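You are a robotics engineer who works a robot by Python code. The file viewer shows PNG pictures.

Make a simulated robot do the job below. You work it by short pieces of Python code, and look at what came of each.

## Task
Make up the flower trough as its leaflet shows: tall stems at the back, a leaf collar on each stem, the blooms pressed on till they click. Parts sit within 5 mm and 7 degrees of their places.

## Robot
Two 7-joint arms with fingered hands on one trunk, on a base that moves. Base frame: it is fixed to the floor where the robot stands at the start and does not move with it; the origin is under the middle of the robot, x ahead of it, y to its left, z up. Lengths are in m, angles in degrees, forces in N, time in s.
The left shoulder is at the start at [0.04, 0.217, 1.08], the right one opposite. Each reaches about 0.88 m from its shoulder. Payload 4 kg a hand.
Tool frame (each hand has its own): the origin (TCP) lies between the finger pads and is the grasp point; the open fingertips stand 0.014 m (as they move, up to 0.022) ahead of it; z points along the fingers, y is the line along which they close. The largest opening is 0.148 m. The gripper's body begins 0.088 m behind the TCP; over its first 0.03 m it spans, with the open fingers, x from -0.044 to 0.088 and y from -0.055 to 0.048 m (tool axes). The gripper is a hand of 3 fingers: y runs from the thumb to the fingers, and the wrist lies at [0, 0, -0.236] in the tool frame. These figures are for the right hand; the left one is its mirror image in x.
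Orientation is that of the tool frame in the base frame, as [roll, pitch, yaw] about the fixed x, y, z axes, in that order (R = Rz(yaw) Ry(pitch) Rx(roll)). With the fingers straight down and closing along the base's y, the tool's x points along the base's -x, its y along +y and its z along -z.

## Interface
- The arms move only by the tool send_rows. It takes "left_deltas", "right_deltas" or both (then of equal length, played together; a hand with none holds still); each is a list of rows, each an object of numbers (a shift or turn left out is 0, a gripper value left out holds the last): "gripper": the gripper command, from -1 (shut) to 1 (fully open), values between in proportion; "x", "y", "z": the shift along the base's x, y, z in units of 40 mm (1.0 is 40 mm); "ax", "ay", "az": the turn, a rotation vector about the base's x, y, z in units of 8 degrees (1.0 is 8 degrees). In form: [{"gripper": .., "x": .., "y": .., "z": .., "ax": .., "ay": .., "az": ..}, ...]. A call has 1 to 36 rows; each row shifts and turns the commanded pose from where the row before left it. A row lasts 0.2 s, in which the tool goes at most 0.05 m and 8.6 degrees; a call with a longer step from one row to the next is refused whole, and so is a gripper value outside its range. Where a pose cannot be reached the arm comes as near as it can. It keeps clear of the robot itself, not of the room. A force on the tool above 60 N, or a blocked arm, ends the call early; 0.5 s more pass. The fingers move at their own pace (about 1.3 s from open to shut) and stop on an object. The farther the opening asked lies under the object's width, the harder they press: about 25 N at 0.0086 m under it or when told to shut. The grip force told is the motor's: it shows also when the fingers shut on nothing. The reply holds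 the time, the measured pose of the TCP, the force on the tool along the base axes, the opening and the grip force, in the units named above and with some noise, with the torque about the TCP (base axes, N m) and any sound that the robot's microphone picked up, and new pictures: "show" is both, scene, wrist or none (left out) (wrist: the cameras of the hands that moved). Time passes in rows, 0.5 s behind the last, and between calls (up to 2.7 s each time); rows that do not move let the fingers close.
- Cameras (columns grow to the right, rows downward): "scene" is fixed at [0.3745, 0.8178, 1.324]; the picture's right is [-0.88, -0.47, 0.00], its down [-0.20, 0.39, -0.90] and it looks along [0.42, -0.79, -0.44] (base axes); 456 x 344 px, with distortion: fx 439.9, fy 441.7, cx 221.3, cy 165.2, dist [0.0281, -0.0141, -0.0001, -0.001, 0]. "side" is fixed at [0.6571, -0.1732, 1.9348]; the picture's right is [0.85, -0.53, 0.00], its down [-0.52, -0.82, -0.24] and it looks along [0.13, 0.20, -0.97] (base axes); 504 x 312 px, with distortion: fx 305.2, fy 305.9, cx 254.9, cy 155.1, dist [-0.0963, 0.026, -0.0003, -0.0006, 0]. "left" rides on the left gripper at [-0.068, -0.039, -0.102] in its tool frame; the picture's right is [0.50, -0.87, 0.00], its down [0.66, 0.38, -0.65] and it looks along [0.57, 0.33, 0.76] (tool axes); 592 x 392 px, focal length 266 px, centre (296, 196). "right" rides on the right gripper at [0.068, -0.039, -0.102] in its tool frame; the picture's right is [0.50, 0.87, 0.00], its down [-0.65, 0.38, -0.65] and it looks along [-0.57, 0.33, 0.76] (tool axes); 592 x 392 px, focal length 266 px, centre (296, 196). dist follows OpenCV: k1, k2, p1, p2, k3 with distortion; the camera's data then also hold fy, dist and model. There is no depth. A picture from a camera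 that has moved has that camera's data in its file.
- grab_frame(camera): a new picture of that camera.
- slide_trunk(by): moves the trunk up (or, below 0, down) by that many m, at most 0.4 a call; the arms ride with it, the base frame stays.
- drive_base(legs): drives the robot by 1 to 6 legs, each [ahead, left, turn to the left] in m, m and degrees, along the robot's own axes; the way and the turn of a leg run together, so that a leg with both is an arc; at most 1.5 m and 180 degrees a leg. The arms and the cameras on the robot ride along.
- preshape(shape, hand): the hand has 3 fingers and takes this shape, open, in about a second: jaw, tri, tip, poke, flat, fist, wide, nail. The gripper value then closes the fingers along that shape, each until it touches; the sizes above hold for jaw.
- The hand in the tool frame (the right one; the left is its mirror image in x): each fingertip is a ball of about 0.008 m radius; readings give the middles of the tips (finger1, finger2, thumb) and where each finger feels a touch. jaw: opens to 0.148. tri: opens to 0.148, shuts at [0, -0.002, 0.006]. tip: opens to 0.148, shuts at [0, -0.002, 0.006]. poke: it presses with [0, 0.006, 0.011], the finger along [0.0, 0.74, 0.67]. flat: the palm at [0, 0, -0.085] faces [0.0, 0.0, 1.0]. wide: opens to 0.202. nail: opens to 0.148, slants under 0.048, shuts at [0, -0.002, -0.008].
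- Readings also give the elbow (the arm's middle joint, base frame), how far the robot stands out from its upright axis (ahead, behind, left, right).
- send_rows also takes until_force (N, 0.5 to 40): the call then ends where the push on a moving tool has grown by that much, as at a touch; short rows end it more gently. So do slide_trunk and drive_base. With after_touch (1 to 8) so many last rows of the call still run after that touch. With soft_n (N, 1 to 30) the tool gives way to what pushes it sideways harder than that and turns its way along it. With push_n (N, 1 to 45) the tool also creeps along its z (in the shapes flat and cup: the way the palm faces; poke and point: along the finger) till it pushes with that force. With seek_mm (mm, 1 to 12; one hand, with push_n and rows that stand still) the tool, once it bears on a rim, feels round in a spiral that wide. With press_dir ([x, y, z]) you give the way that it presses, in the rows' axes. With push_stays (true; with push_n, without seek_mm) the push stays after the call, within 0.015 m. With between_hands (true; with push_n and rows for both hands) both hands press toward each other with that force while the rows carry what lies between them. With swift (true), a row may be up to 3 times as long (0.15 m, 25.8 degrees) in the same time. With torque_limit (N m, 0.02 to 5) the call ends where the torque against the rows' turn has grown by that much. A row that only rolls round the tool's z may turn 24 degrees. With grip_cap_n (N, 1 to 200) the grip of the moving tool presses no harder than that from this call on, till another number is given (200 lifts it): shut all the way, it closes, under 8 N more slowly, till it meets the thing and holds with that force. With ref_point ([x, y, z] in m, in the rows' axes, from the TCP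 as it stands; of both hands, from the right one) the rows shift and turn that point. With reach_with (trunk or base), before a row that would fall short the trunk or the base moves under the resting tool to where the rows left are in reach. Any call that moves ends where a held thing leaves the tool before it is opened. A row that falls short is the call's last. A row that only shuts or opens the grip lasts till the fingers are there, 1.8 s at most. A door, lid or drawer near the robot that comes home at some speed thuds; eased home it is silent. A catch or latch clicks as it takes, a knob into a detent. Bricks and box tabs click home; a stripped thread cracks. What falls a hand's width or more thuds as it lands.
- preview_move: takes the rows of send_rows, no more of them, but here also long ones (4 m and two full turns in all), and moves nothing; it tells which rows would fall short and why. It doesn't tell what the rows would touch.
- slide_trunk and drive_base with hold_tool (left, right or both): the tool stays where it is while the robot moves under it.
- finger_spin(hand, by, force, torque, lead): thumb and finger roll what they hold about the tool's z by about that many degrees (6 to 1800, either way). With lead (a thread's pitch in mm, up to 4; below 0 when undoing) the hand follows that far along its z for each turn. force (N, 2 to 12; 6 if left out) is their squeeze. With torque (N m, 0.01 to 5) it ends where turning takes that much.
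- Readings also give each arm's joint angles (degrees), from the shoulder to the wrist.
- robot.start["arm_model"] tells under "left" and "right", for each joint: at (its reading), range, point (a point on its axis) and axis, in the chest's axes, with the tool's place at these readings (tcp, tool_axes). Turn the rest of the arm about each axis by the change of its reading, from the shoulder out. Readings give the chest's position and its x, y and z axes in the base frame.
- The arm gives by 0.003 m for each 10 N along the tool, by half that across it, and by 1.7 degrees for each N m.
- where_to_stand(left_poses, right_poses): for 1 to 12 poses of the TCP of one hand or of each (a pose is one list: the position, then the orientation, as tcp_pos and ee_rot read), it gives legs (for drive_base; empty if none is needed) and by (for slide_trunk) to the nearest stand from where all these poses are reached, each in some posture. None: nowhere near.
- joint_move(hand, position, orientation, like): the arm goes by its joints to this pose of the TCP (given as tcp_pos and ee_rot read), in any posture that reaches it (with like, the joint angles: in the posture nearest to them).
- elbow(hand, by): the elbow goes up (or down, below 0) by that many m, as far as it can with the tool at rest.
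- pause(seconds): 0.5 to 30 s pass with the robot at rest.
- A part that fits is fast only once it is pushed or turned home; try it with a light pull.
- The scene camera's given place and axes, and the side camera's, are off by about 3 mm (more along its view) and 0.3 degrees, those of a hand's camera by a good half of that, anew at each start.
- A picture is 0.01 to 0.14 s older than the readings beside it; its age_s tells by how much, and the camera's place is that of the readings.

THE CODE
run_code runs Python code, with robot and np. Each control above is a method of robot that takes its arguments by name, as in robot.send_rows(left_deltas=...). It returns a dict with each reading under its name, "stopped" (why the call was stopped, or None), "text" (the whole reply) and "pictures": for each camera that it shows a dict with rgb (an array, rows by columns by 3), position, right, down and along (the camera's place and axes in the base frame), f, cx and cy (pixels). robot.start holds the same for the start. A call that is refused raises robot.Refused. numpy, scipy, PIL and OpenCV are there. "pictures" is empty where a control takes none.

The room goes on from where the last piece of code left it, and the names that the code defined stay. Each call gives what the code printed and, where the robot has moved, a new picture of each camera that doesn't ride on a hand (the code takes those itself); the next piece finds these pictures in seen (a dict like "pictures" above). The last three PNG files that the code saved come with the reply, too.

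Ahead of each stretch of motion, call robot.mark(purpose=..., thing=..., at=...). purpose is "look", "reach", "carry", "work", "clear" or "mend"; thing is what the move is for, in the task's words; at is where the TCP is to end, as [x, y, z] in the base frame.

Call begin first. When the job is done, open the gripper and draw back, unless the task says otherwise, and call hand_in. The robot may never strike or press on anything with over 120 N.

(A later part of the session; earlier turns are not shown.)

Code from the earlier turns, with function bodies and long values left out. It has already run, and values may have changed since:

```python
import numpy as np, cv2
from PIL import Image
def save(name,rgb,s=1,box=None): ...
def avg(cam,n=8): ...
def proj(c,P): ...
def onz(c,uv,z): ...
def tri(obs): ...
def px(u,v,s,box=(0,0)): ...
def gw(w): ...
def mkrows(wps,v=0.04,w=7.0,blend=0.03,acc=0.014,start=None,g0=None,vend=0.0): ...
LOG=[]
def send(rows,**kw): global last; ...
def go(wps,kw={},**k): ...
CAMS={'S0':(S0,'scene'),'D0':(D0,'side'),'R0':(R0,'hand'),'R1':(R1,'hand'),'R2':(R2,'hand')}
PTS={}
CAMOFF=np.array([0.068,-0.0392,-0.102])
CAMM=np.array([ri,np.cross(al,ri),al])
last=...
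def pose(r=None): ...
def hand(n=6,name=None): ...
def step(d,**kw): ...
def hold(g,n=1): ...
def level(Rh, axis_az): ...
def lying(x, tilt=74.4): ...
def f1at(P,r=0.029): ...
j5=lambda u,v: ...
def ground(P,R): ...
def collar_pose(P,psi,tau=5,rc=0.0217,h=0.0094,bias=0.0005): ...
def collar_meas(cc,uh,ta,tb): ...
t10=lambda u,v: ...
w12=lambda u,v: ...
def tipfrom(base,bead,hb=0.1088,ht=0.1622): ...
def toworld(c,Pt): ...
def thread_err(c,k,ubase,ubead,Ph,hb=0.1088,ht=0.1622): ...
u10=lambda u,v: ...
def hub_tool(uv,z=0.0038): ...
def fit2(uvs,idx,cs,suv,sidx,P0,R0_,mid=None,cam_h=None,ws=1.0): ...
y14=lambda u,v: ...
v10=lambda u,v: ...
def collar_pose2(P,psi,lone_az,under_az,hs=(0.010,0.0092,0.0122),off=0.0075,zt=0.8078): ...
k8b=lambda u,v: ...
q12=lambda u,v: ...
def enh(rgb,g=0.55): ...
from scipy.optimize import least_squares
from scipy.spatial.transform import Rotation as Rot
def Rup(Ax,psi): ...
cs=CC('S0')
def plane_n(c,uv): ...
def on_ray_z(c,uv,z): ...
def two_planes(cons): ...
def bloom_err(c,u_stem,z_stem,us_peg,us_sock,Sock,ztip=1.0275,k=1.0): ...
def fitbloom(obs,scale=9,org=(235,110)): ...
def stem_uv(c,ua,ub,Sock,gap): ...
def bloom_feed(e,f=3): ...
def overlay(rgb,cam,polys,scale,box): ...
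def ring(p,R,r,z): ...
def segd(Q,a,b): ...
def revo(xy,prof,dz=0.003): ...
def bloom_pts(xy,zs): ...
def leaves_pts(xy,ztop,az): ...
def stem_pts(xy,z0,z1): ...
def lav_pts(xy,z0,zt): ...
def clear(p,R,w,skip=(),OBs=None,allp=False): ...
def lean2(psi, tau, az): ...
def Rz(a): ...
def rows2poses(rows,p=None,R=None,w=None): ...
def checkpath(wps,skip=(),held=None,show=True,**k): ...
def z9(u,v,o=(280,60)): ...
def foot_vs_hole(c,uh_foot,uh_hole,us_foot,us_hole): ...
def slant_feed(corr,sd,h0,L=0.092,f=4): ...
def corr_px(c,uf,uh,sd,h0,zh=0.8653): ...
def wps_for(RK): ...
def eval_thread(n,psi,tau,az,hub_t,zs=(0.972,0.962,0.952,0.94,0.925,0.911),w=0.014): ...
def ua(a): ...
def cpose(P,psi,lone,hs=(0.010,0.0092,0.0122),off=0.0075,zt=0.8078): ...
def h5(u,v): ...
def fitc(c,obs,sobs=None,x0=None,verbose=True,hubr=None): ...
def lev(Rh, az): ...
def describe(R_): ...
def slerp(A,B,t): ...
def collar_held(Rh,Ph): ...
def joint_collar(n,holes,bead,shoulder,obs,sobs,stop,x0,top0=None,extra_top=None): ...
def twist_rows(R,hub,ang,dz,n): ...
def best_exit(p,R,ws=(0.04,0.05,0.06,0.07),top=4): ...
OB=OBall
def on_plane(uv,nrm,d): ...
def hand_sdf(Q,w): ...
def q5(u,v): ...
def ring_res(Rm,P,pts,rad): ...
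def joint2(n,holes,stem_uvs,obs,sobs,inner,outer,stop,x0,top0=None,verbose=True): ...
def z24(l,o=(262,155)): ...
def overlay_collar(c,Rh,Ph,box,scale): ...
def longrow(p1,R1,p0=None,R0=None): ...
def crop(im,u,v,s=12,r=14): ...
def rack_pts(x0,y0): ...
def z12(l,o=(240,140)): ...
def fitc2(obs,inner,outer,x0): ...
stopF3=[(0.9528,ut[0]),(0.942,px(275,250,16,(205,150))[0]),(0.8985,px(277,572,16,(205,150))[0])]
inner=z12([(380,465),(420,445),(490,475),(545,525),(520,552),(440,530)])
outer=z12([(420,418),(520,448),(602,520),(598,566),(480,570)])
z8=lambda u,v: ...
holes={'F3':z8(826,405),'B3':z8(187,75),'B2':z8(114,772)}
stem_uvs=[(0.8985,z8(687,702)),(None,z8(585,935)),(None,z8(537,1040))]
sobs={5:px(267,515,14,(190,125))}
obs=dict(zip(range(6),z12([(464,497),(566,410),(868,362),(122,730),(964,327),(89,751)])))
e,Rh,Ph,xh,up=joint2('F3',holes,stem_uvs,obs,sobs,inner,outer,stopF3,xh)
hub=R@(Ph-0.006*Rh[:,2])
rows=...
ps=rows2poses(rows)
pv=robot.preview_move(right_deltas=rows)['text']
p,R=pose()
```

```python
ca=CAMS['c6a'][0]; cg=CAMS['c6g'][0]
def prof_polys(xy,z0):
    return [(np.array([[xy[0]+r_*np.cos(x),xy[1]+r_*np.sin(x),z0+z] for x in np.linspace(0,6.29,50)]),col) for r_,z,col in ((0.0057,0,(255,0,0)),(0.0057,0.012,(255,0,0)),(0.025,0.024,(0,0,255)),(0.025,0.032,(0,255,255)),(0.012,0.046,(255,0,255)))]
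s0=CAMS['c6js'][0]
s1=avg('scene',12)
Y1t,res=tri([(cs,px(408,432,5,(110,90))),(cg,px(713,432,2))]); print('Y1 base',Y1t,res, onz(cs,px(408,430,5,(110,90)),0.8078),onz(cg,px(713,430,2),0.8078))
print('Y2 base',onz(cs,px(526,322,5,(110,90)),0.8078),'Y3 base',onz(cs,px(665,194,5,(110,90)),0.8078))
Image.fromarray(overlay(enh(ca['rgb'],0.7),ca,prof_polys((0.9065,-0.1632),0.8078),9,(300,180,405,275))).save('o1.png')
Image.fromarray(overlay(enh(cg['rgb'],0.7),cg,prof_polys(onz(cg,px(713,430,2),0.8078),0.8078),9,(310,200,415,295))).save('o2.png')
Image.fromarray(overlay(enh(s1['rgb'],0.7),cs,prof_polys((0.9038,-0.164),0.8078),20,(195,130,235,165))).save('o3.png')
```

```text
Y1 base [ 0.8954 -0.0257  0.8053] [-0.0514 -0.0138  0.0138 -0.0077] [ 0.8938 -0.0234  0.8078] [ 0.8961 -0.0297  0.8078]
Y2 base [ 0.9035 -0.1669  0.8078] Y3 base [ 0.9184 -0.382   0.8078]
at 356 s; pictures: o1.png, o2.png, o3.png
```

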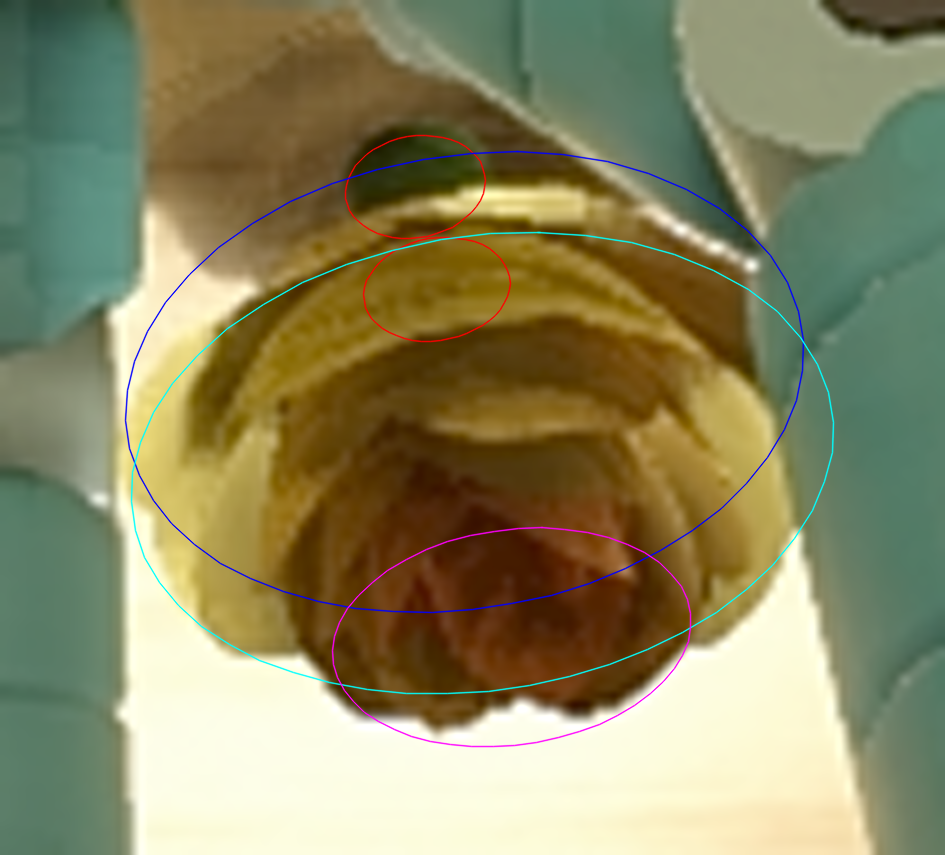

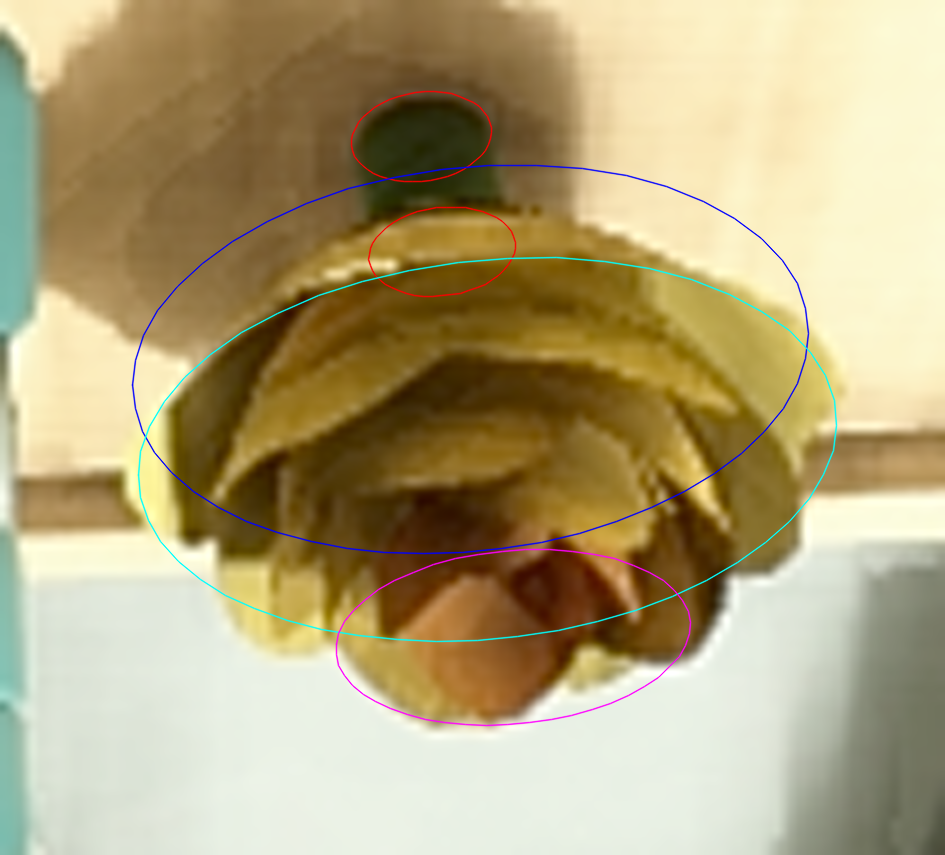

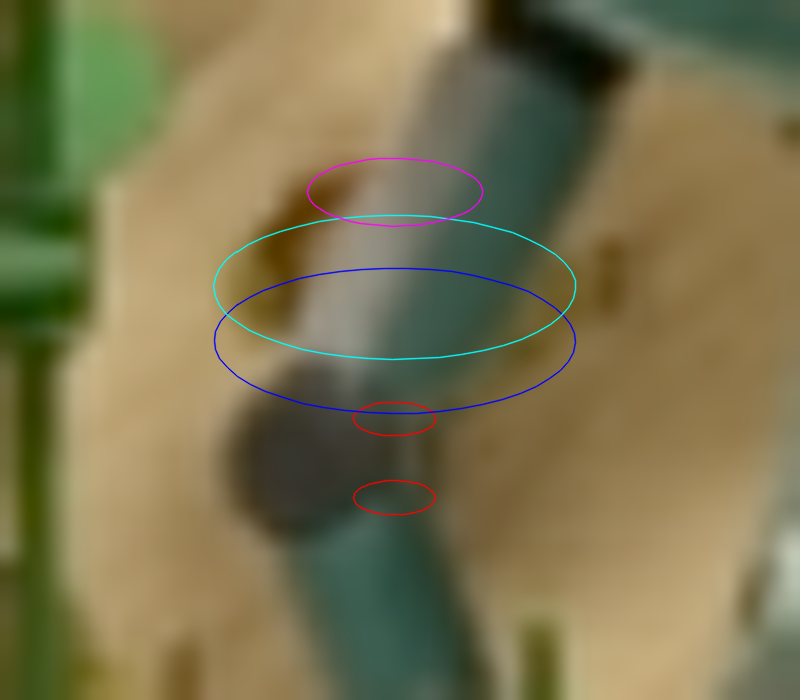

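```python
for r_ in LOG:
    if 150<r_['t']<225:
        print(r_['t'],r_['right_tcp_pos'],r_['right_ee_rot'],r_['right_width'],r_['right_ft_force'],r_.get('right_touch'),[l for l in r_['text'].split('\n') if 'heard' in l])
```

```text
150.5 [0.7844, 0.2126, 0.9915] [171.6, -3.3, -156.3] 0.0142 [0.5, 1.2, 0.3] [[0.0095, 0.0055, 0.0045], [-0.0039, 0.004, 0.0115], [0.0038, -0.0093, 0.001]] []
151.5 [0.7834, 0.2118, 0.9914] [171.6, -3.3, -156.3] 0.045 [0.7, 0.1, 0.2] None []
156.0 [0.9004, -0.0964, 0.894] [180.0, 0.2, -146.4] 0.0653 [-0.2, -0.6, -0.1] None []
157.5 [0.8976, -0.0962, 0.8456] [180.0, 0.2, -146.4] 0.0653 [0.5, 0.9, 0.5] None []
158.9 [0.8976, -0.0964, 0.8454] [180.0, 0.2, -146.4] 0.0475 [1.1, 0.3, 0.3] [[0.0204, 0.014, 0.0053], [-0.0229, 0.0127, 0.0065], [0.0004, -0.0253, 0.0051]] []
159.4 [0.8976, -0.0964, 0.8454] [180.0, 0.2, -146.4] 0.0474 [0.1, 0.5, -0.3] [[0.0206, 0.0146, 0.0056], [-0.0234, 0.0125, 0.0058], [-0.0006, -0.0261, 0.0055]] []
163.8 [0.773, 0.3012, 1.0907] [-178.0, -2.6, -170.1] 0.0461 [0.1, 0.2, 0.8] [[0.0213, 0.0144, 0.0052], [-0.023, 0.0138, 0.0063], [-0.0011, -0.0242, 0.0059]] []
165.7 [0.7714, 0.3019, 1.0688] [-178.2, -2.5, -170.1] 0.0462 [0.0, 1.0, 0.0] [[0.0214, 0.0147, 0.0057], [-0.0238, 0.0148, 0.0059], [-0.0004, -0.0241, 0.005]] []
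168.2 [0.7734, 0.3044, 1.0586] [-178.2, -2.6, -170.2] 0.0455 [-0.5, -0.4, 0.5] [[0.0203, 0.014, 0.0053], [-0.0227, 0.0152, 0.0051], [-0.0015, -0.0233, 0.0058]] ['heard: snap']
169.1 [0.7727, 0.3054, 1.063] [-178.2, -2.5, -170.1] 0.0453 [-0.5, -0.1, -0.4] [[0.0208, 0.0143, 0.0049], [-0.0231, 0.0145, 0.0062], [-0.0012, -0.0241, 0.0047]] []
170.7 [0.773, 0.3028, 1.059] [-178.3, -2.7, -170.0] 0.0455 [-0.9, 0.7, 1.7] [[0.0213, 0.0148, 0.0051], [-0.023, 0.0148, 0.0058], [-0.001, -0.0231, 0.0043]] []
171.8 [0.7728, 0.3033, 1.0596] [-178.1, -2.5, -170.1] 0.064 [-0.6, -0.1, 0.2] None []
177.8 [0.9048, -0.2343, 0.8426] [179.9, -0.2, -146.3] 0.064 [0.8, -0.4, -0.4] None []
179.3 [0.9073, -0.2335, 0.8439] [179.9, -0.2, -146.3] 0.0462 [0.5, 0.3, 0.2] [[0.023, 0.0133, 0.0045], [-0.0203, 0.0138, 0.0056], [0.0002, -0.0249, 0.0058]] []
184.2 [0.7809, 0.215, 1.0771] [-179.8, -1.1, -169.9] 0.0462 [0.1, 0.4, 0.5] [[0.0233, 0.0135, 0.0052], [-0.0216, 0.0144, 0.0057], [-0.0001, -0.0243, 0.0055]] []
186.8 [0.777, 0.2202, 1.0571] [-180.0, -1.0, -169.9] 0.0466 [-0.4, 0.8, 0.0] [[0.023, 0.013, 0.0057], [-0.0221, 0.0135, 0.0053], [-0.0006, -0.0252, 0.005]] ['heard: snap']
188.5 [0.7773, 0.2192, 1.0603] [180.0, -1.4, -170.0] 0.0466 [0.8, -0.2, 0.4] [[0.0229, 0.0127, 0.0054], [-0.0217, 0.0144, 0.0053], [0.0004, -0.0257, 0.0046]] []
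189.9 [0.7774, 0.2198, 1.0567] [180.0, -1.4, -170.0] 0.0466 [0.7, 0.8, 1.9] [[0.0226, 0.013, 0.0049], [-0.0218, 0.0137, 0.0052], [0.0002, -0.025, 0.0053]] []
191.2 [0.776, 0.2187, 1.0556] [-179.7, -1.6, -169.8] 0.0642 [-0.2, 0.6, -0.1] None []
196.4 [0.9134, -0.3045, 0.8475] [179.5, 0.1, -146.8] 0.0644 [0.5, 0.9, 0.0] None []
197.9 [0.9118, -0.307, 0.8449] [179.5, 0.1, -146.8] 0.0483 [0.8, -0.4, 0.0] [[0.0218, 0.0132, 0.0051], [-0.022, 0.0138, 0.0051], [-0.0004, -0.0248, 0.0047]] []
202.6 [0.7838, 0.1351, 1.0776] [-178.8, -1.4, -170.0] 0.0479 [0.8, 0.3, -1.1] [[0.0217, 0.0132, 0.0052], [-0.0216, 0.0147, 0.0054], [-0.0014, -0.0246, 0.005]] []
204.5 [0.7822, 0.1297, 1.0661] [-178.8, -1.4, -170.0] 0.048 [-0.1, 0.5, 1.3] [[0.0221, 0.0128, 0.005], [-0.0224, 0.0151, 0.0043], [-0.0001, -0.0234, 0.0052]] []
206.2 [0.7824, 0.13, 1.0677] [-178.8, -1.4, -169.9] 0.0471 [-0.6, 0.5, 2.7] [[0.0219, 0.0133, 0.0053], [-0.0226, 0.0145, 0.0052], [-0.0011, -0.0239, 0.0051]] []
207.2 [0.7833, 0.13, 1.0687] [-178.8, -1.4, -169.9] 0.0469 [0.2, 0.0, -0.6] [[0.0223, 0.0132, 0.005], [-0.0228, 0.0155, 0.0044], [-0.0019, -0.0245, 0.0048]] []
209.8 [0.7825, 0.1305, 1.0565] [-178.8, -1.5, -169.8] 0.0473 [-0.4, 0.1, 1.2] [[0.0212, 0.0135, 0.0057], [-0.0216, 0.0156, 0.0053], [-0.0009, -0.0239, 0.004]] ['heard: snap']
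210.9 [0.7827, 0.132, 1.0614] [-177.4, -1.8, -170.0] 0.0466 [0.4, 1.1, -0.9] [[0.0214, 0.014, 0.0057], [-0.0221, 0.0153, 0.0048], [-0.0007, -0.0237, 0.0051]] []
212.5 [0.7822, 0.1324, 1.0571] [-177.4, -1.8, -170.0] 0.0466 [0.0, 0.0, 1.9] [[0.0218, 0.0128, 0.0051], [-0.022, 0.0149, 0.005], [-0.0013, -0.024, 0.0048]] []
213.6 [0.7829, 0.1321, 1.0556] [-177.5, -1.8, -169.9] 0.064 [-0.6, 0.1, 0.1] None []
219.6 [1.0157, -0.1162, 0.9039] [-173.7, 13.6, -79.4] 0.0249 [0.2, -0.1, 1.0] None []
221.4 [1.0158, -0.1163, 0.9045] [-173.8, 13.5, -79.4] 0.0047 [0.1, 0.4, -0.5] [[0.0011, 0.0025, 0.0072], [-0.0039, 0.0022, 0.0035], [-0.0004, -0.0035, 0.0045]] []
at 356 s; pictures: none, as the robot has not moved
```

```python
p,R=pose()
OB['Y1']=bloom_pts((0.895,-0.0258),0.8078)
Rb=lean2(214,8,184)
def bgrip(xy,R_=Rb,z=0.8078+0.032): return np.r_[xy[0],xy[1],z]-0.006*R_[:,2]
pg=bgrip((0.895,-0.0258))
p1=p+ua(258)*0.016+[0,0,0.013]; p2=p+ua(265)*0.045+[0,0,0.042]
wps=[(p+[0,0,0.0005],None,gw(0.05),0.004),(p1,None,gw(0.05),0.012),(p2,lean2(268,20,266),gw(0.055),0.03),(np.array([0.80,0.0,0.94]),lean2(240,9,225),gw(0.066)),(pg+[-0.003,0,0.055],Rb,gw(0.066)),(pg+[0,0,0.025],Rb,None,0.02),(pg,Rb,None,0.01)]
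rows=hold(gw(0.05),1)+mkrows(wps,blend=0.03,g0=gw(0.05))
for a,b,w in rows2poses(rows): print(np.round(a,3),clear(a,b,w,allp=True)[:2])
print(robot.preview_move(right_deltas=rows)['text'][:250])
```

```text
[0.724 0.124 0.914] [(4.0, 'leafF3', 'f2'), (5.1, 'stemB3', 'th')]
[0.722 0.117 0.919] [(5.6, 'leafF3', 'f1'), (10.3, 'stemB3', 'th')]
[0.721 0.109 0.926] [(7.5, 'leafF3', 'f1'), (12.9, 'leafB3', 'th')]
[0.72  0.101 0.934] [(12.6, 'stemF3', 'f2'), (13.6, 'leafB3', 'th')]
[0.72  0.089 0.945] [(15.0, 'stemF3', 'f2'), (19.1, 'leafB3', 'th')]
[0.724 0.077 0.953] [(18.2, 'stemF3', 'f2'), (26.4, 'leafB3', 'th')]
[0.738 0.061 0.952] [(20.2, 'stemF3', 'f2'), (26.2, 'leafF3', 'f2')]
[0.756 0.043 0.949] [(29.2, 'leafF3', 'f2'), (30.9, 'stemF3', 'f2')]
[0.774 0.025 0.945] [(24.7, 'leafB3', 'f2'), (45.2, 'pinkB3', 'f2')]
[0.793 0.008 0.941] [(24.3, 'leafB3', 'f2'), (55.9, 'pinkB3', 'f2')]
[ 0.814 -0.004  0.934] [(36.2, 'leafB3', 'f2'), (70.6, 'Y1', 'th')]
[ 0.838 -0.011  0.923] [(56.9, 'Y1', 'th'), (61.1, 'leafB3', 'f2')]
[ 0.862 -0.018  0.913] [(46.5, 'Y1', 'th'), (83.8, 'leafB3', 'palm')]
[ 0.883 -0.024  0.904] [(39.4, 'Y1', 'th'), (79.6, 'V1', 'th')]
[ 0.892 -0.026  0.891] [(24.8, 'Y1', 'f1'), (70.8, 'pin1', 'th')]
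[ 0.894 -0.026  0.873] [(12.0, 'Y1', 'f1'), (55.8, 'pin1', 'th')]
[ 0.894 -0.026  0.863] [(6.6, 'Y1', 'f1'), (47.8, 'pin1', 'th')]
[ 0.894 -0.026  0.853] [(4.8, 'Y1', 'f1'), (41.1, 'pin1', 'th')]
[ 0.894 -0.026  0.846] [(4.8, 'Y1', 'f1'), (37.0, 'pin1', 'th')]
every row is in reach
right fingertips at the last pose, as now bent (base frame): [[0.888, -0.026, 0.839], [0.9, -0.013, 0.839], [0.901, -0.037, 0.84]]
at 356 s; pictures: scene, side
```

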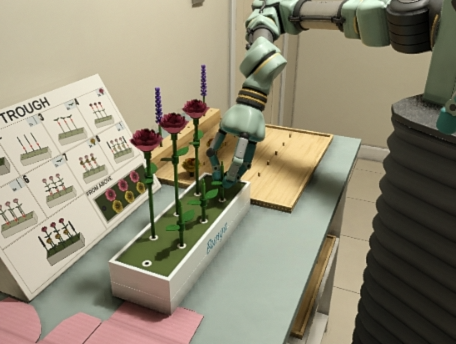

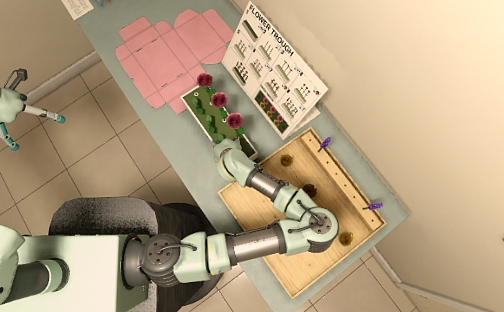

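```python
rows=hold(gw(0.05),1)+mkrows(wps[:3],blend=0.012,g0=gw(0.05),vend=0.012)
robot.mark(purpose='clear',thing='leaf collar on the right front stem',at=p2.tolist())
r=send(rows,grip_cap_n=15)
robot.mark(purpose='reach',thing='first yellow bloom',at=pg.tolist())
r=go(wps[3:],blend=0.04)
c=hand(8,'y1a'); 
p,R=pose()
def ringpoly(C_,r_): return np.array([[C_[0]+r_*np.cos(x),C_[1]+r_*np.sin(x),C_[2]] for x in np.linspace(0,6.29,50)])
ctr=p+0.006*R[:,2]
Image.fromarray(overlay(enh(c['rgb'],0.7),c,[(ringpoly(ctr,0.024),(0,255,255)),(ringpoly(ctr+[0,0,0.012],0.002),(255,0,255))],5,(195,90,395,270))).save('o1.png')
s=avg('scene',12); CAMS['s_collars']=(s,'scene'); save('s.png',enh(s['rgb'],0.7),7,(125,135,265,280))
d_=avg('side',12); CAMS['d_collars']=(d_,'side'); save('d.png',enh(d_['rgb'],0.7),9,(170,65,275,180))
```

```text
t 359.2 | tcp_pos [0.7195, 0.0785, 0.9532] | ee_rot [-179.1, 19.9, -91.7] | ft_force [-0.4, 0.5, 0.1] | moment [0.01, 0.0, 0.0] | width 0.0548 | grip_force 0.1 | joint angles [71.2, 88.3, -76.8, 139.1, -127.0, 81.4, 91.3]
   >> None ["right joints allow a turn about the tool's z of: [80.0, -260.0]"]
t 362.7 | tcp_pos [0.8938, -0.0261, 0.846] | ee_rot [-176.1, 6.9, -145.7] | ft_force [-0.4, -0.4, 0.1] | moment [0.0, -0.03, 0.02] | width 0.0655 | grip_force 0.1 | joint angles [59.2, 88.5, -81.4, 106.0, -128.0, 78.9, 115.5]
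   >> None ["right joints allow a turn about the tool's z of: [50.0, -280.0]"]
at 363 s; pictures: scene, side, o1.png, s.png, d.png
```

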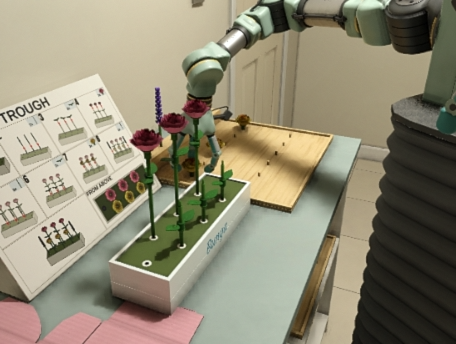

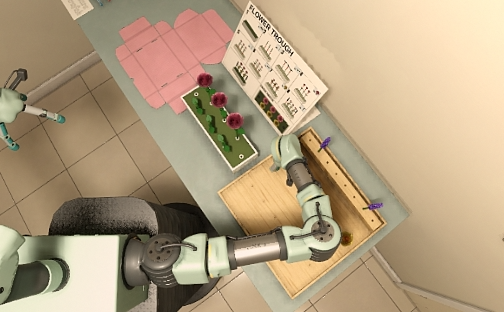

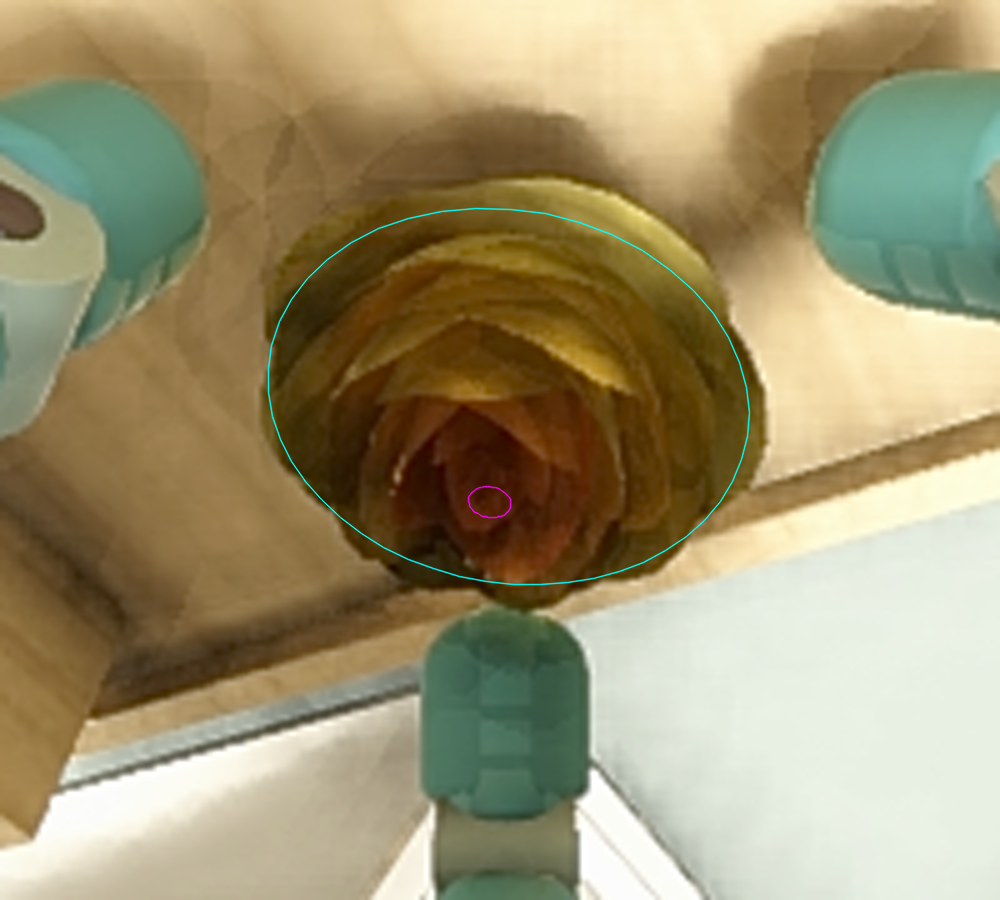

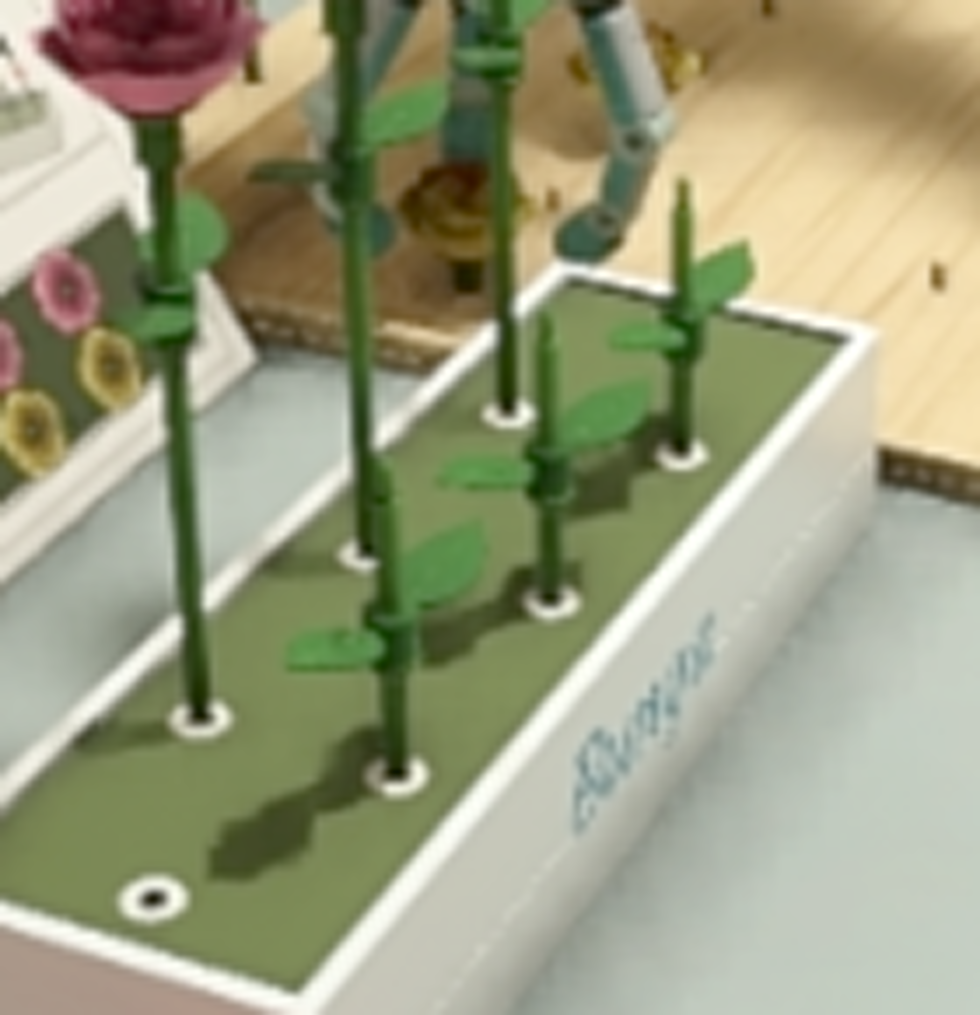

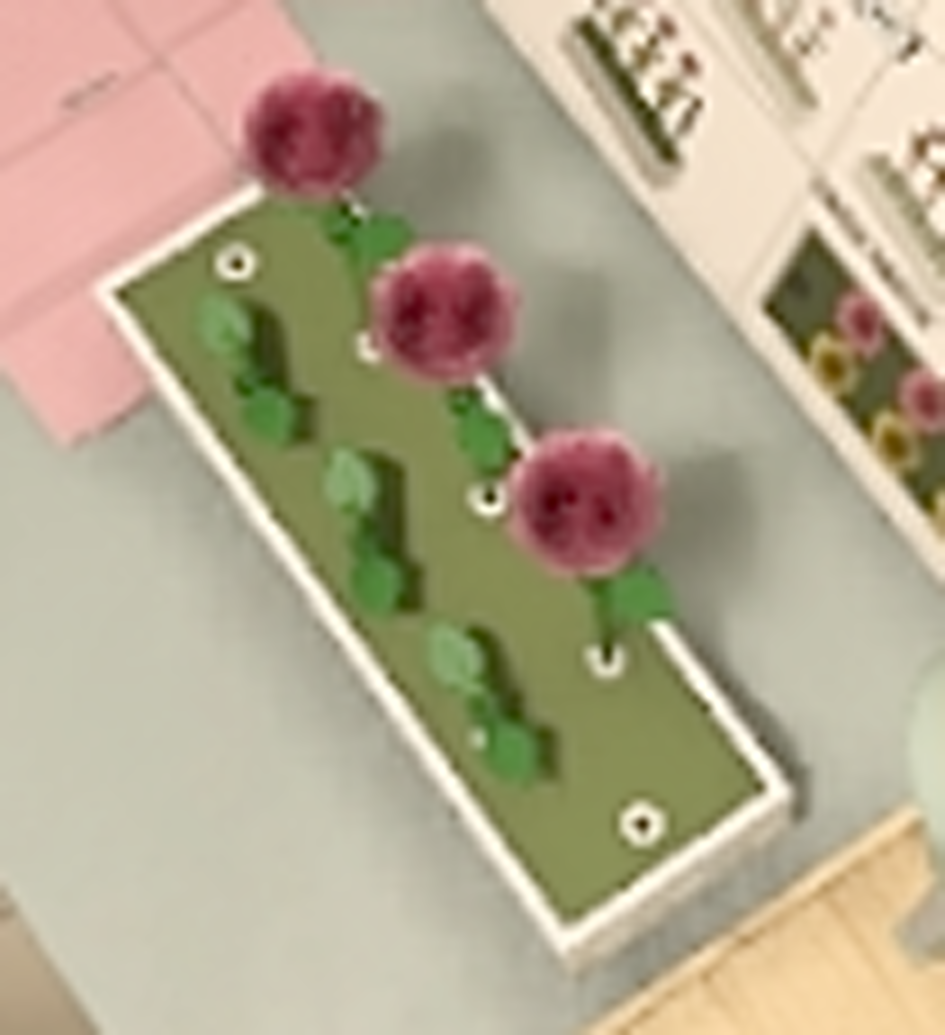

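```python
r=send([dict(gripper=-1),dict(gripper=-1)],grip_cap_n=15)
print(last['right_fingertips'])
c=hand(12,'y1b'); save('h5.png',enh(c['rgb'],0.6),8,(235,105,360,230))
p,R=pose()
def circ_from_touch(Ax):
    T=np.array(last['right_touch'],float); F=np.array(last['right_fingertips'],float); Ax=Ax/np.linalg.norm(Ax)
    a=np.cross(Ax,[0,1,0]); a/=np.linalg.norm(a); b=np.cross(Ax,a); out=[]
    for X in (T,F):
        q=np.c_[X@a,X@b]; sol=np.linalg.solve(np.c_[2*q,np.ones(3)],(q**2).sum(1)); rad=np.sqrt(sol[2]+sol[0]**2+sol[1]**2)
        out.append((sol[0]*a+sol[1]*b+Ax*np.mean(X@Ax),rad))
    return out
Ax=R.T@[0,0,1.]; print('axis in tool',Ax,circ_from_touch(Ax))
```

```text
t 364.3 | tcp_pos [0.8937, -0.026, 0.8459] | ee_rot [-176.1, 6.9, -145.7] | ft_force [1.0, 0.8, -0.3] | moment [-0.02, -0.01, 0.01] | width 0.0478 | grip_force 15.1 | joint angles [59.2, 88.5, -81.4, 106.0, -128.1, 78.9, 115.5]
   >> None ['right_mean force: [0.01, 0.04, 0.12]', 'right_touch: [[0.0212, 0.0134, 0.0046], [-0.0234, 0.0122, 0.0059], [0.001, -0.027, 0.0052]]', "right joints allow a turn about the tool's z of: [50.0, -280.0]"]
[[0.0263, 0.0155, 0.0046], [-0.0263, 0.0148, 0.0062], [-0.0005, -0.0314, 0.0047]]
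axis in tool [-0.1201 -0.0675 -0.9905] [(array([-0.0008, -0.0009,  0.0053]), np.float64(0.026099087069431547)), (array([ 0.0001, -0.0007,  0.0052]), np.float64(0.030599394091234824))]
at 364 s; pictures: scene, side, h5.png
```

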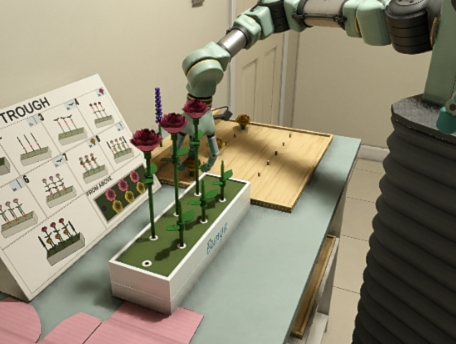

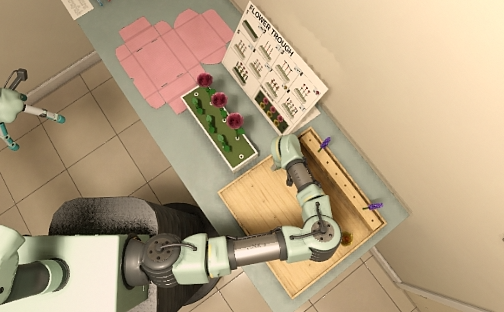

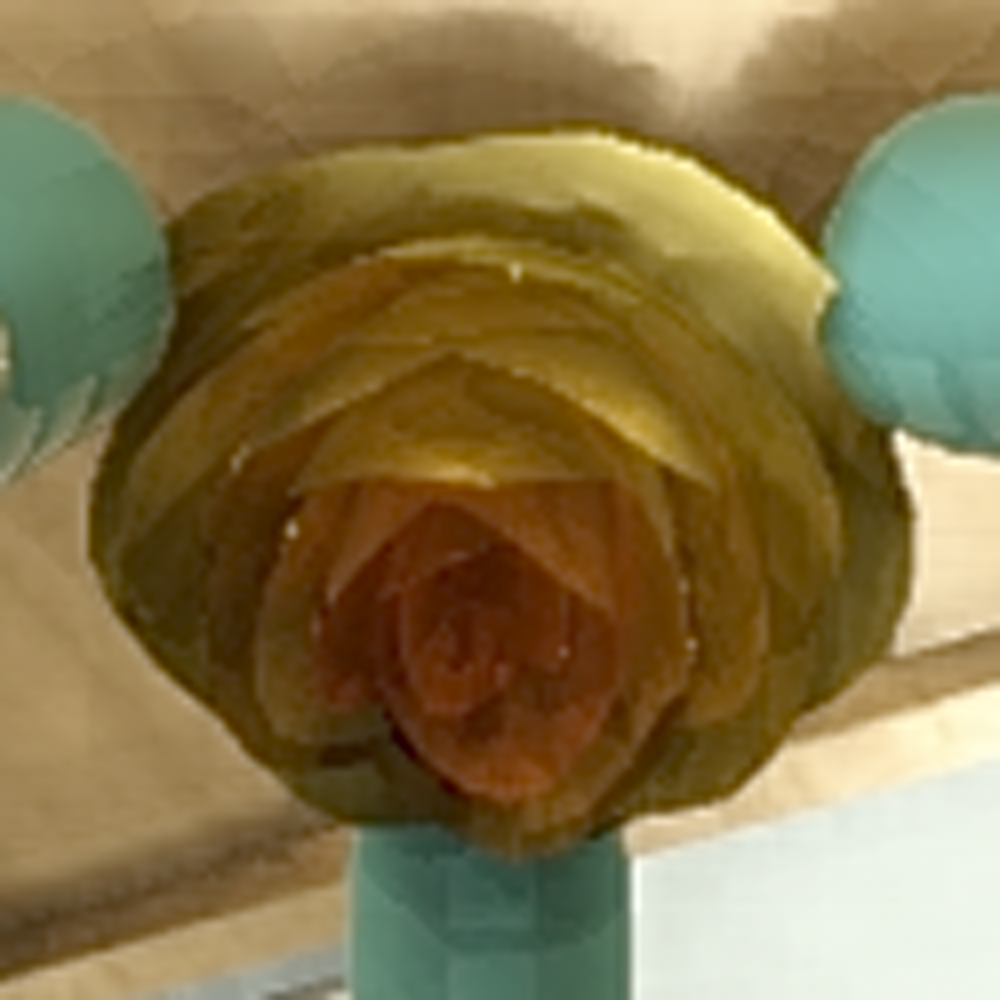

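```python
from scipy.ndimage import map_coordinates, gaussian_filter
YP=np.array([(0.0,0.040),(0.008,0.041),(0.013,0.041),(0.018,0.037),(0.022,0.032),(0.0245,0.027)])
def feat(rgb):
    g=np.log(np.asarray(rgb,float)+12); out=[]
    for k in (g.mean(2),g[...,0]-g[...,1]):
        h=gaussian_filter(k,0.9)-gaussian_filter(k,3.5); out.append(h/np.sqrt(gaussian_filter(h*h,6)+1e-4))
    return out
def bloom_model(cref,xy,z0=0.8078):
    # points of the dome in the tool frame of the reference picture, as seen by tc
    p,R=pose(cref['rd']); Pw=[]
    for r_ in np.arange(0.001,0.0232,0.0007):
        z=np.interp(r_,YP[:,0],YP[:,1])
        for a in np.linspace(0,2*np.pi,int(2*np.pi*r_/0.0007),endpoint=False): Pw.append([xy[0]+r_*np.cos(a),xy[1]+r_*np.sin(a),z0+z])
    Pt_=(np.array(Pw)-p)@R
    return dict(P=Pt_,sock=(np.r_[xy[0],xy[1],z0]-p)@R,ax=R.T@[0,0,1.],F=feat(cref['rgb']),cam=cref)
def bloom_track(M,cn,x0=None,verbose=True):
    uv0=proj(M['tcam'],M['P']); ok=(uv0[:,1]<M.get('vmax',207))
    P=M['P'][ok]; uv0=uv0[ok]; ref=[map_coordinates(f,uv0[:,::-1].T,order=1) for f in M['F']]; Fn=feat(cn['rgb']); C_=M['sock']+0.031*M['ax']
    def res(x,FF):
        Q=Rot.from_rotvec(x[:3]).apply(P-C_)+C_+x[3:]; uv=proj(M['tcam'],Q)
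        return np.concatenate([(map_coordinates(f,uv[:,::-1].T,order=1)-r_) for f,r_ in zip(FF,ref)]+[x[3:]/0.001*2])
    best=None; t=np.cross(M['ax'],[0,0,-1.])
    for k in ((0,0.4,0.8,1.1) if x0 is None else (None,)):
        s_=least_squares(res,np.r_[t*k,0,0,0] if x0 is None else x0,args=(Fn,),x_scale=[.05]*3+[.001]*3,loss='soft_l1',diff_step=None,jac='3-point')
        if best is None or s_.cost<best.cost: best=s_
    x=best.x; Rr=Rot.from_rotvec(x[:3]); Ax=Rr.apply(M['ax']); So=Rr.apply(M['sock']-C_)+C_+x[3:]
    if verbose: print('rot',np.degrees(x[:3]).round(1),'shift',x[3:],'rms',np.sqrt(np.mean(best.fun**2)).round(2),'axis',Ax,'lean',np.degrees(np.arccos(-Ax[2])).round(1),'sock',So)
    return So,Ax,x
tn=dict(position=CAMOFF,right=CAMM[0],down=CAMM[1],along=CAMM[2],f=266.,cx=295.5,cy=195.5)
ya=CAMS['y1a'][0]; pa,Ra=pose(ya['rd']); ctr=pa+0.006*Ra[:,2]
M=bloom_model(ya,ctr[:2]+0.0005*ua(154)[:2]+0.001*ua(244)[:2]); M['tcam']=tn
So,Ax,xb=bloom_track(M,c)
s=avg('scene',16); save('s.png',enh(s['rgb'],0.7),20,(170,150,215,185)); save('s0.png',enh(CAMS['s_collars'][0]['rgb'],0.7),20,(170,150,215,185))
```

```text
rot [-1.9 -3.4  2.3] shift [ 0.0012 -0.      0.0001] rms 0.58 axis [-0.0574 -0.1042 -0.9929] lean 6.8 sock [0.0043 0.0032 0.038 ]
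at 364 s; pictures: s.png, s0.png
```

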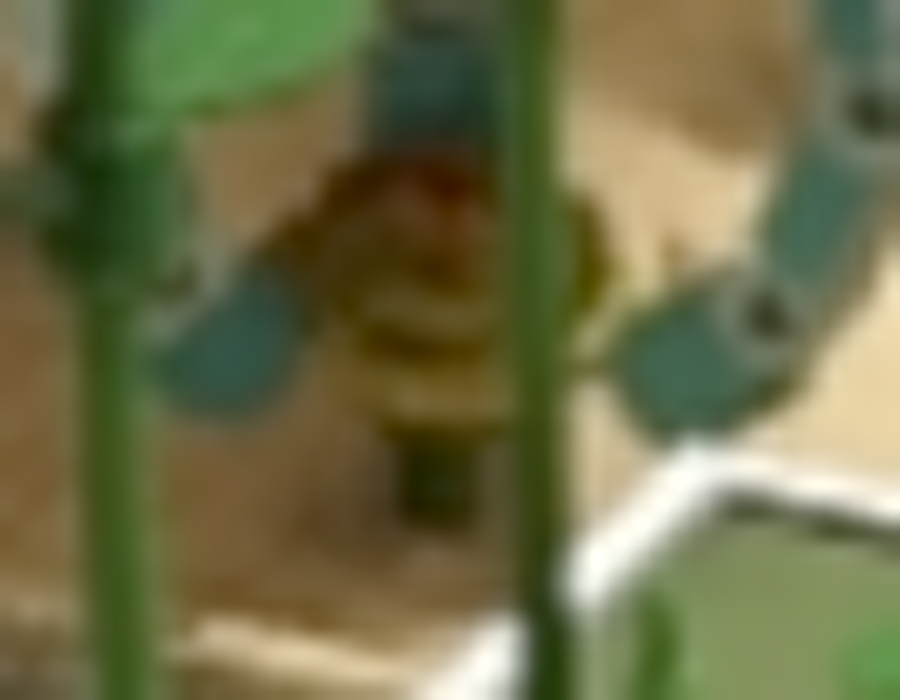

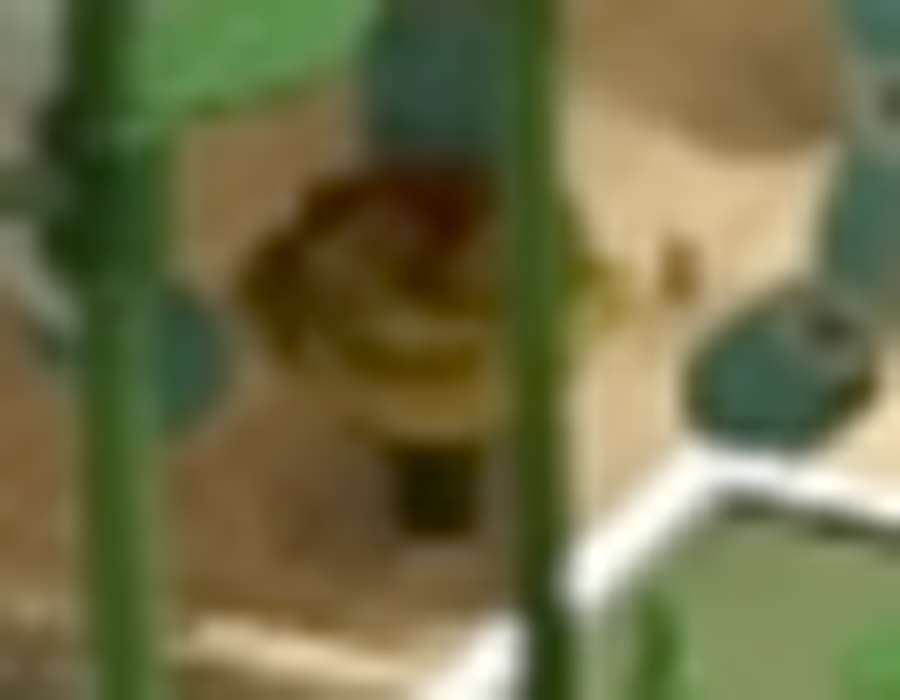

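```python
del OB['Y1']
def bloom_held(So,Ax):
    P=bloom_pts((0,0),0.0); a=np.cross(Ax,[0,1,0]); a/=np.linalg.norm(a); b=np.cross(Ax,a); return So+P@np.array([a,b,Ax])
def bloom_plan(n,So,Ax,psi,gap=0.011,top=None):
    p,R=pose(); R1=Rup(Ax,psi); T=np.r_[PTS[n][:2] if top is None else top[:2],0.9528+gap]; ph=T-R1@So; up_=R@Ax
    wps=[(p+up_*0.016,None,None,0.012),(p+up_*0.016+[-0.005,0,0.045],None,None),(np.array([0.77,-0.005,0.985]),slerp(R,R1,0.6),None),(np.array([0.69,0.075,1.012]),R1,None)]
    if ph[1]>0.2: wps+=[(np.array([0.684,ph[1]-0.03,1.012]),R1,None)]
    wps+=[(ph+[-0.004,-0.001,0.005],R1,None,0.02),(ph,R1,None,0.006)]
    return wps,ph,R1
wps,ph,R1=bloom_plan('F1',So,Ax,208)
print(describe(R1))
res=checkpath(wps,held=bloom_held(So,Ax),blend=0.04)
print([(psi,clear(np.r_[PTS['F1'][:2],0.944]-Rup(Ax,psi)@So,Rup(Ax,psi),0.048,skip=('stemF1',))) for psi in (204,208,214,228,234)])
```

```text
{'lean': np.float64(6.8), 'az': 147, 'psi': 208}
19 rows; worst: [([0.718, 0.303, 1.002], (7.6, 'leafB1', 'f2'), 10), ([0.715, 0.302, 1.006], (11.8, 'leafB1', 'f2'), 14), ([0.697, 0.077, 1.01], (15.9, 'pinkB3', 'f2'), 54)]
held worst [([0.718, 0.303, 1.002], (7.6, 'leafB1', 'f2'), 10), ([0.715, 0.302, 1.006], (11.8, 'leafB1', 'f2'), 14)]
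every row is in reach
right fingertips at the last pose, as now bent (base frame): [[0.688, 0.304, 0.994], [0.734, 0.328, 0.997], [0.732, 0.275, 1.001]]
[(204, (1.7, 'leafB1', 'f2')), (208, (5.1, 'leafB1', 'f2')), (214, (7.6, 'pinkB1', 'palm')), (228, (4.2, 'pinkB1', 'th')), (234, (-0.5, 'pinkB1', 'th'))]
at 364 s; pictures: scene, side
```

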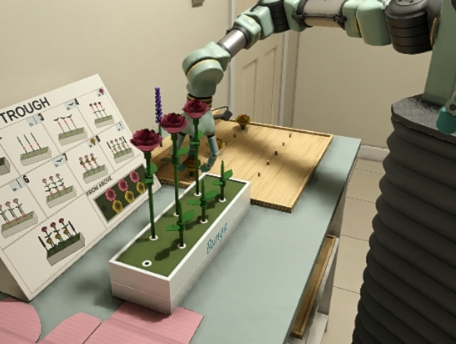

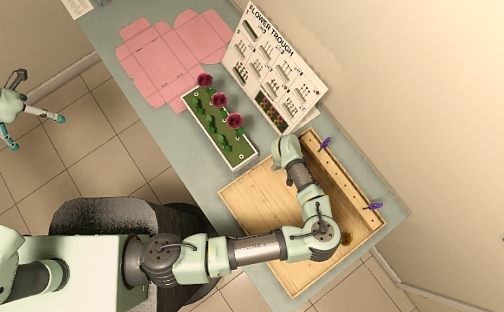

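```python
wps,ph,R1=bloom_plan('F1',So,Ax,207)
robot.mark(purpose='carry',thing='first yellow bloom to the left front stem',at=ph.tolist())
r=go(wps,blend=0.04)
c=hand(16,'y1c'); save('h.png',enh(c['rgb'],0.7),2)
So,Ax,xb=bloom_track(M,c,xb); p,R=pose(); print('axis world',R@Ax,'sock',p+R@So,circ_from_touch(Ax))
s=avg('scene',24); CAMS['y1cs']=(s,'scene'); save('s.png',enh(s['rgb'],0.7),16,(150,165,210,225))
```

```text
t 368.7 | tcp_pos [0.7194, 0.3029, 1.0023] | ee_rot [-174.1, 3.0, -152.9] | ft_force [-0.5, -0.1, 0.0] | moment [-0.03, 0.0, 0.0] | width 0.0477 | grip_force 15.4 | joint angles [89.8, 36.4, -82.7, 88.2, -140.4, 128.6, 128.1]
   >> None ['right_touch: [[0.0209, 0.0141, 0.0043], [-0.0229, 0.0116, 0.0052], [0.0002, -0.0253, 0.0053]]', "right joints allow a turn about the tool's z of: [60.0, -310.0]"]
rot [-2.5 -4.7  2.9] shift [0.0008 0.0003 0.0006] rms 0.95 axis [-0.0342 -0.1152 -0.9928] lean 6.9 sock [0.0031 0.0039 0.0385]
axis world [-0.0104 -0.0195  0.9998] sock [0.7185 0.3024 0.9635] [(array([-0.0003,  0.0001,  0.0049]), np.float64(0.02532719160111694)), (array([-0.0002, -0.0008,  0.0053]), np.float64(0.030339444031469997))]
at 369 s; pictures: scene, side, h.png, s.png
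```

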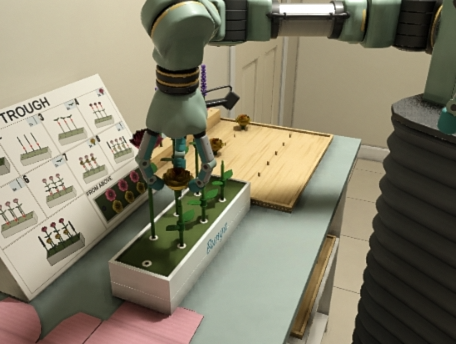

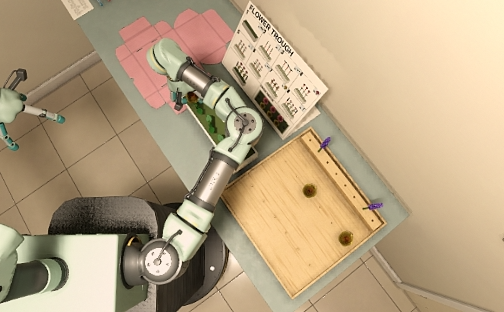

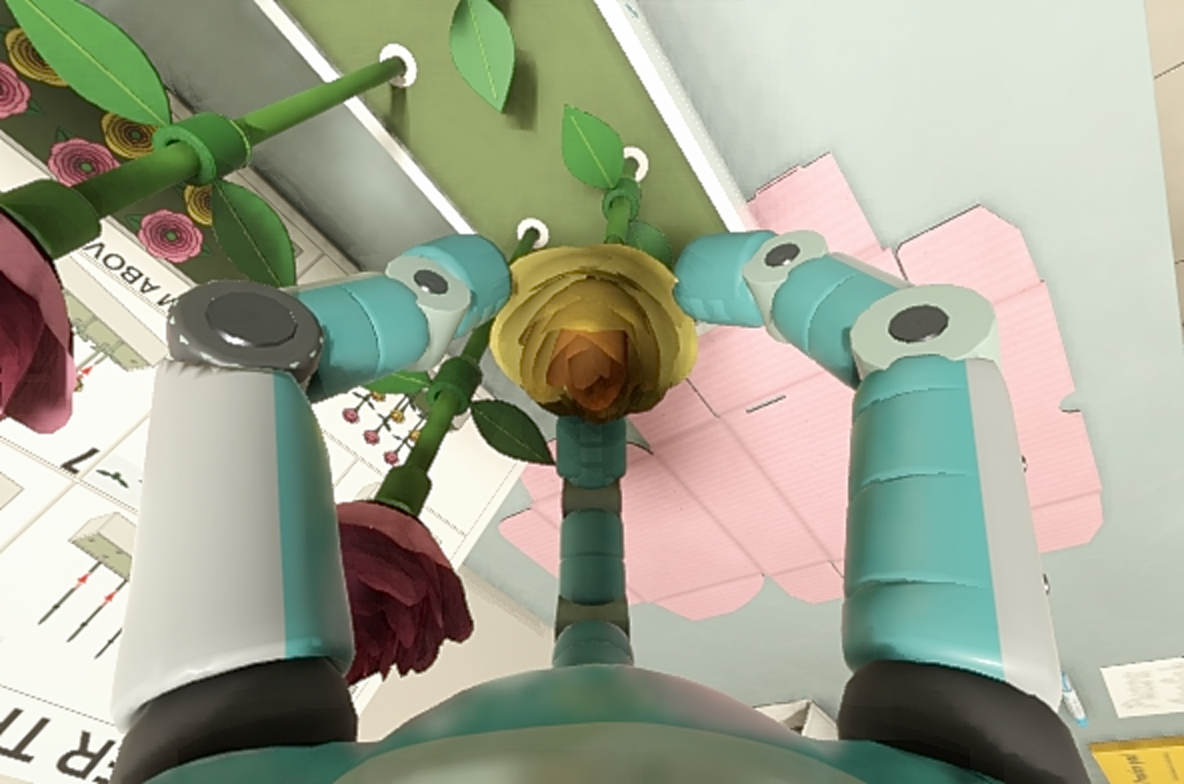

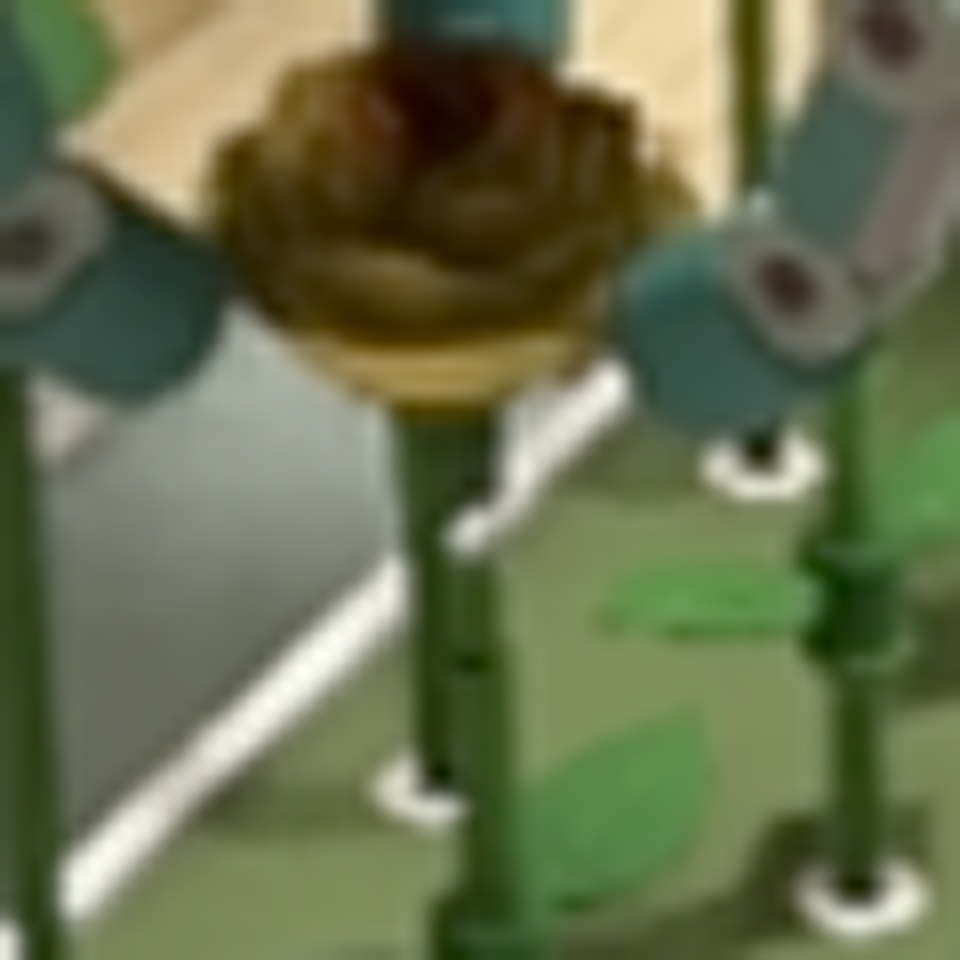

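```python
p,R=pose()
Image.fromarray(overlay(enh(c['rgb'],0.7),c,[(np.array([p+R@So,p+R@So-[0,0,0.098]]),(255,0,0))],16,(285,65,345,135))).save('z.png')
```

```text
at 369 s; pictures: z.png
```

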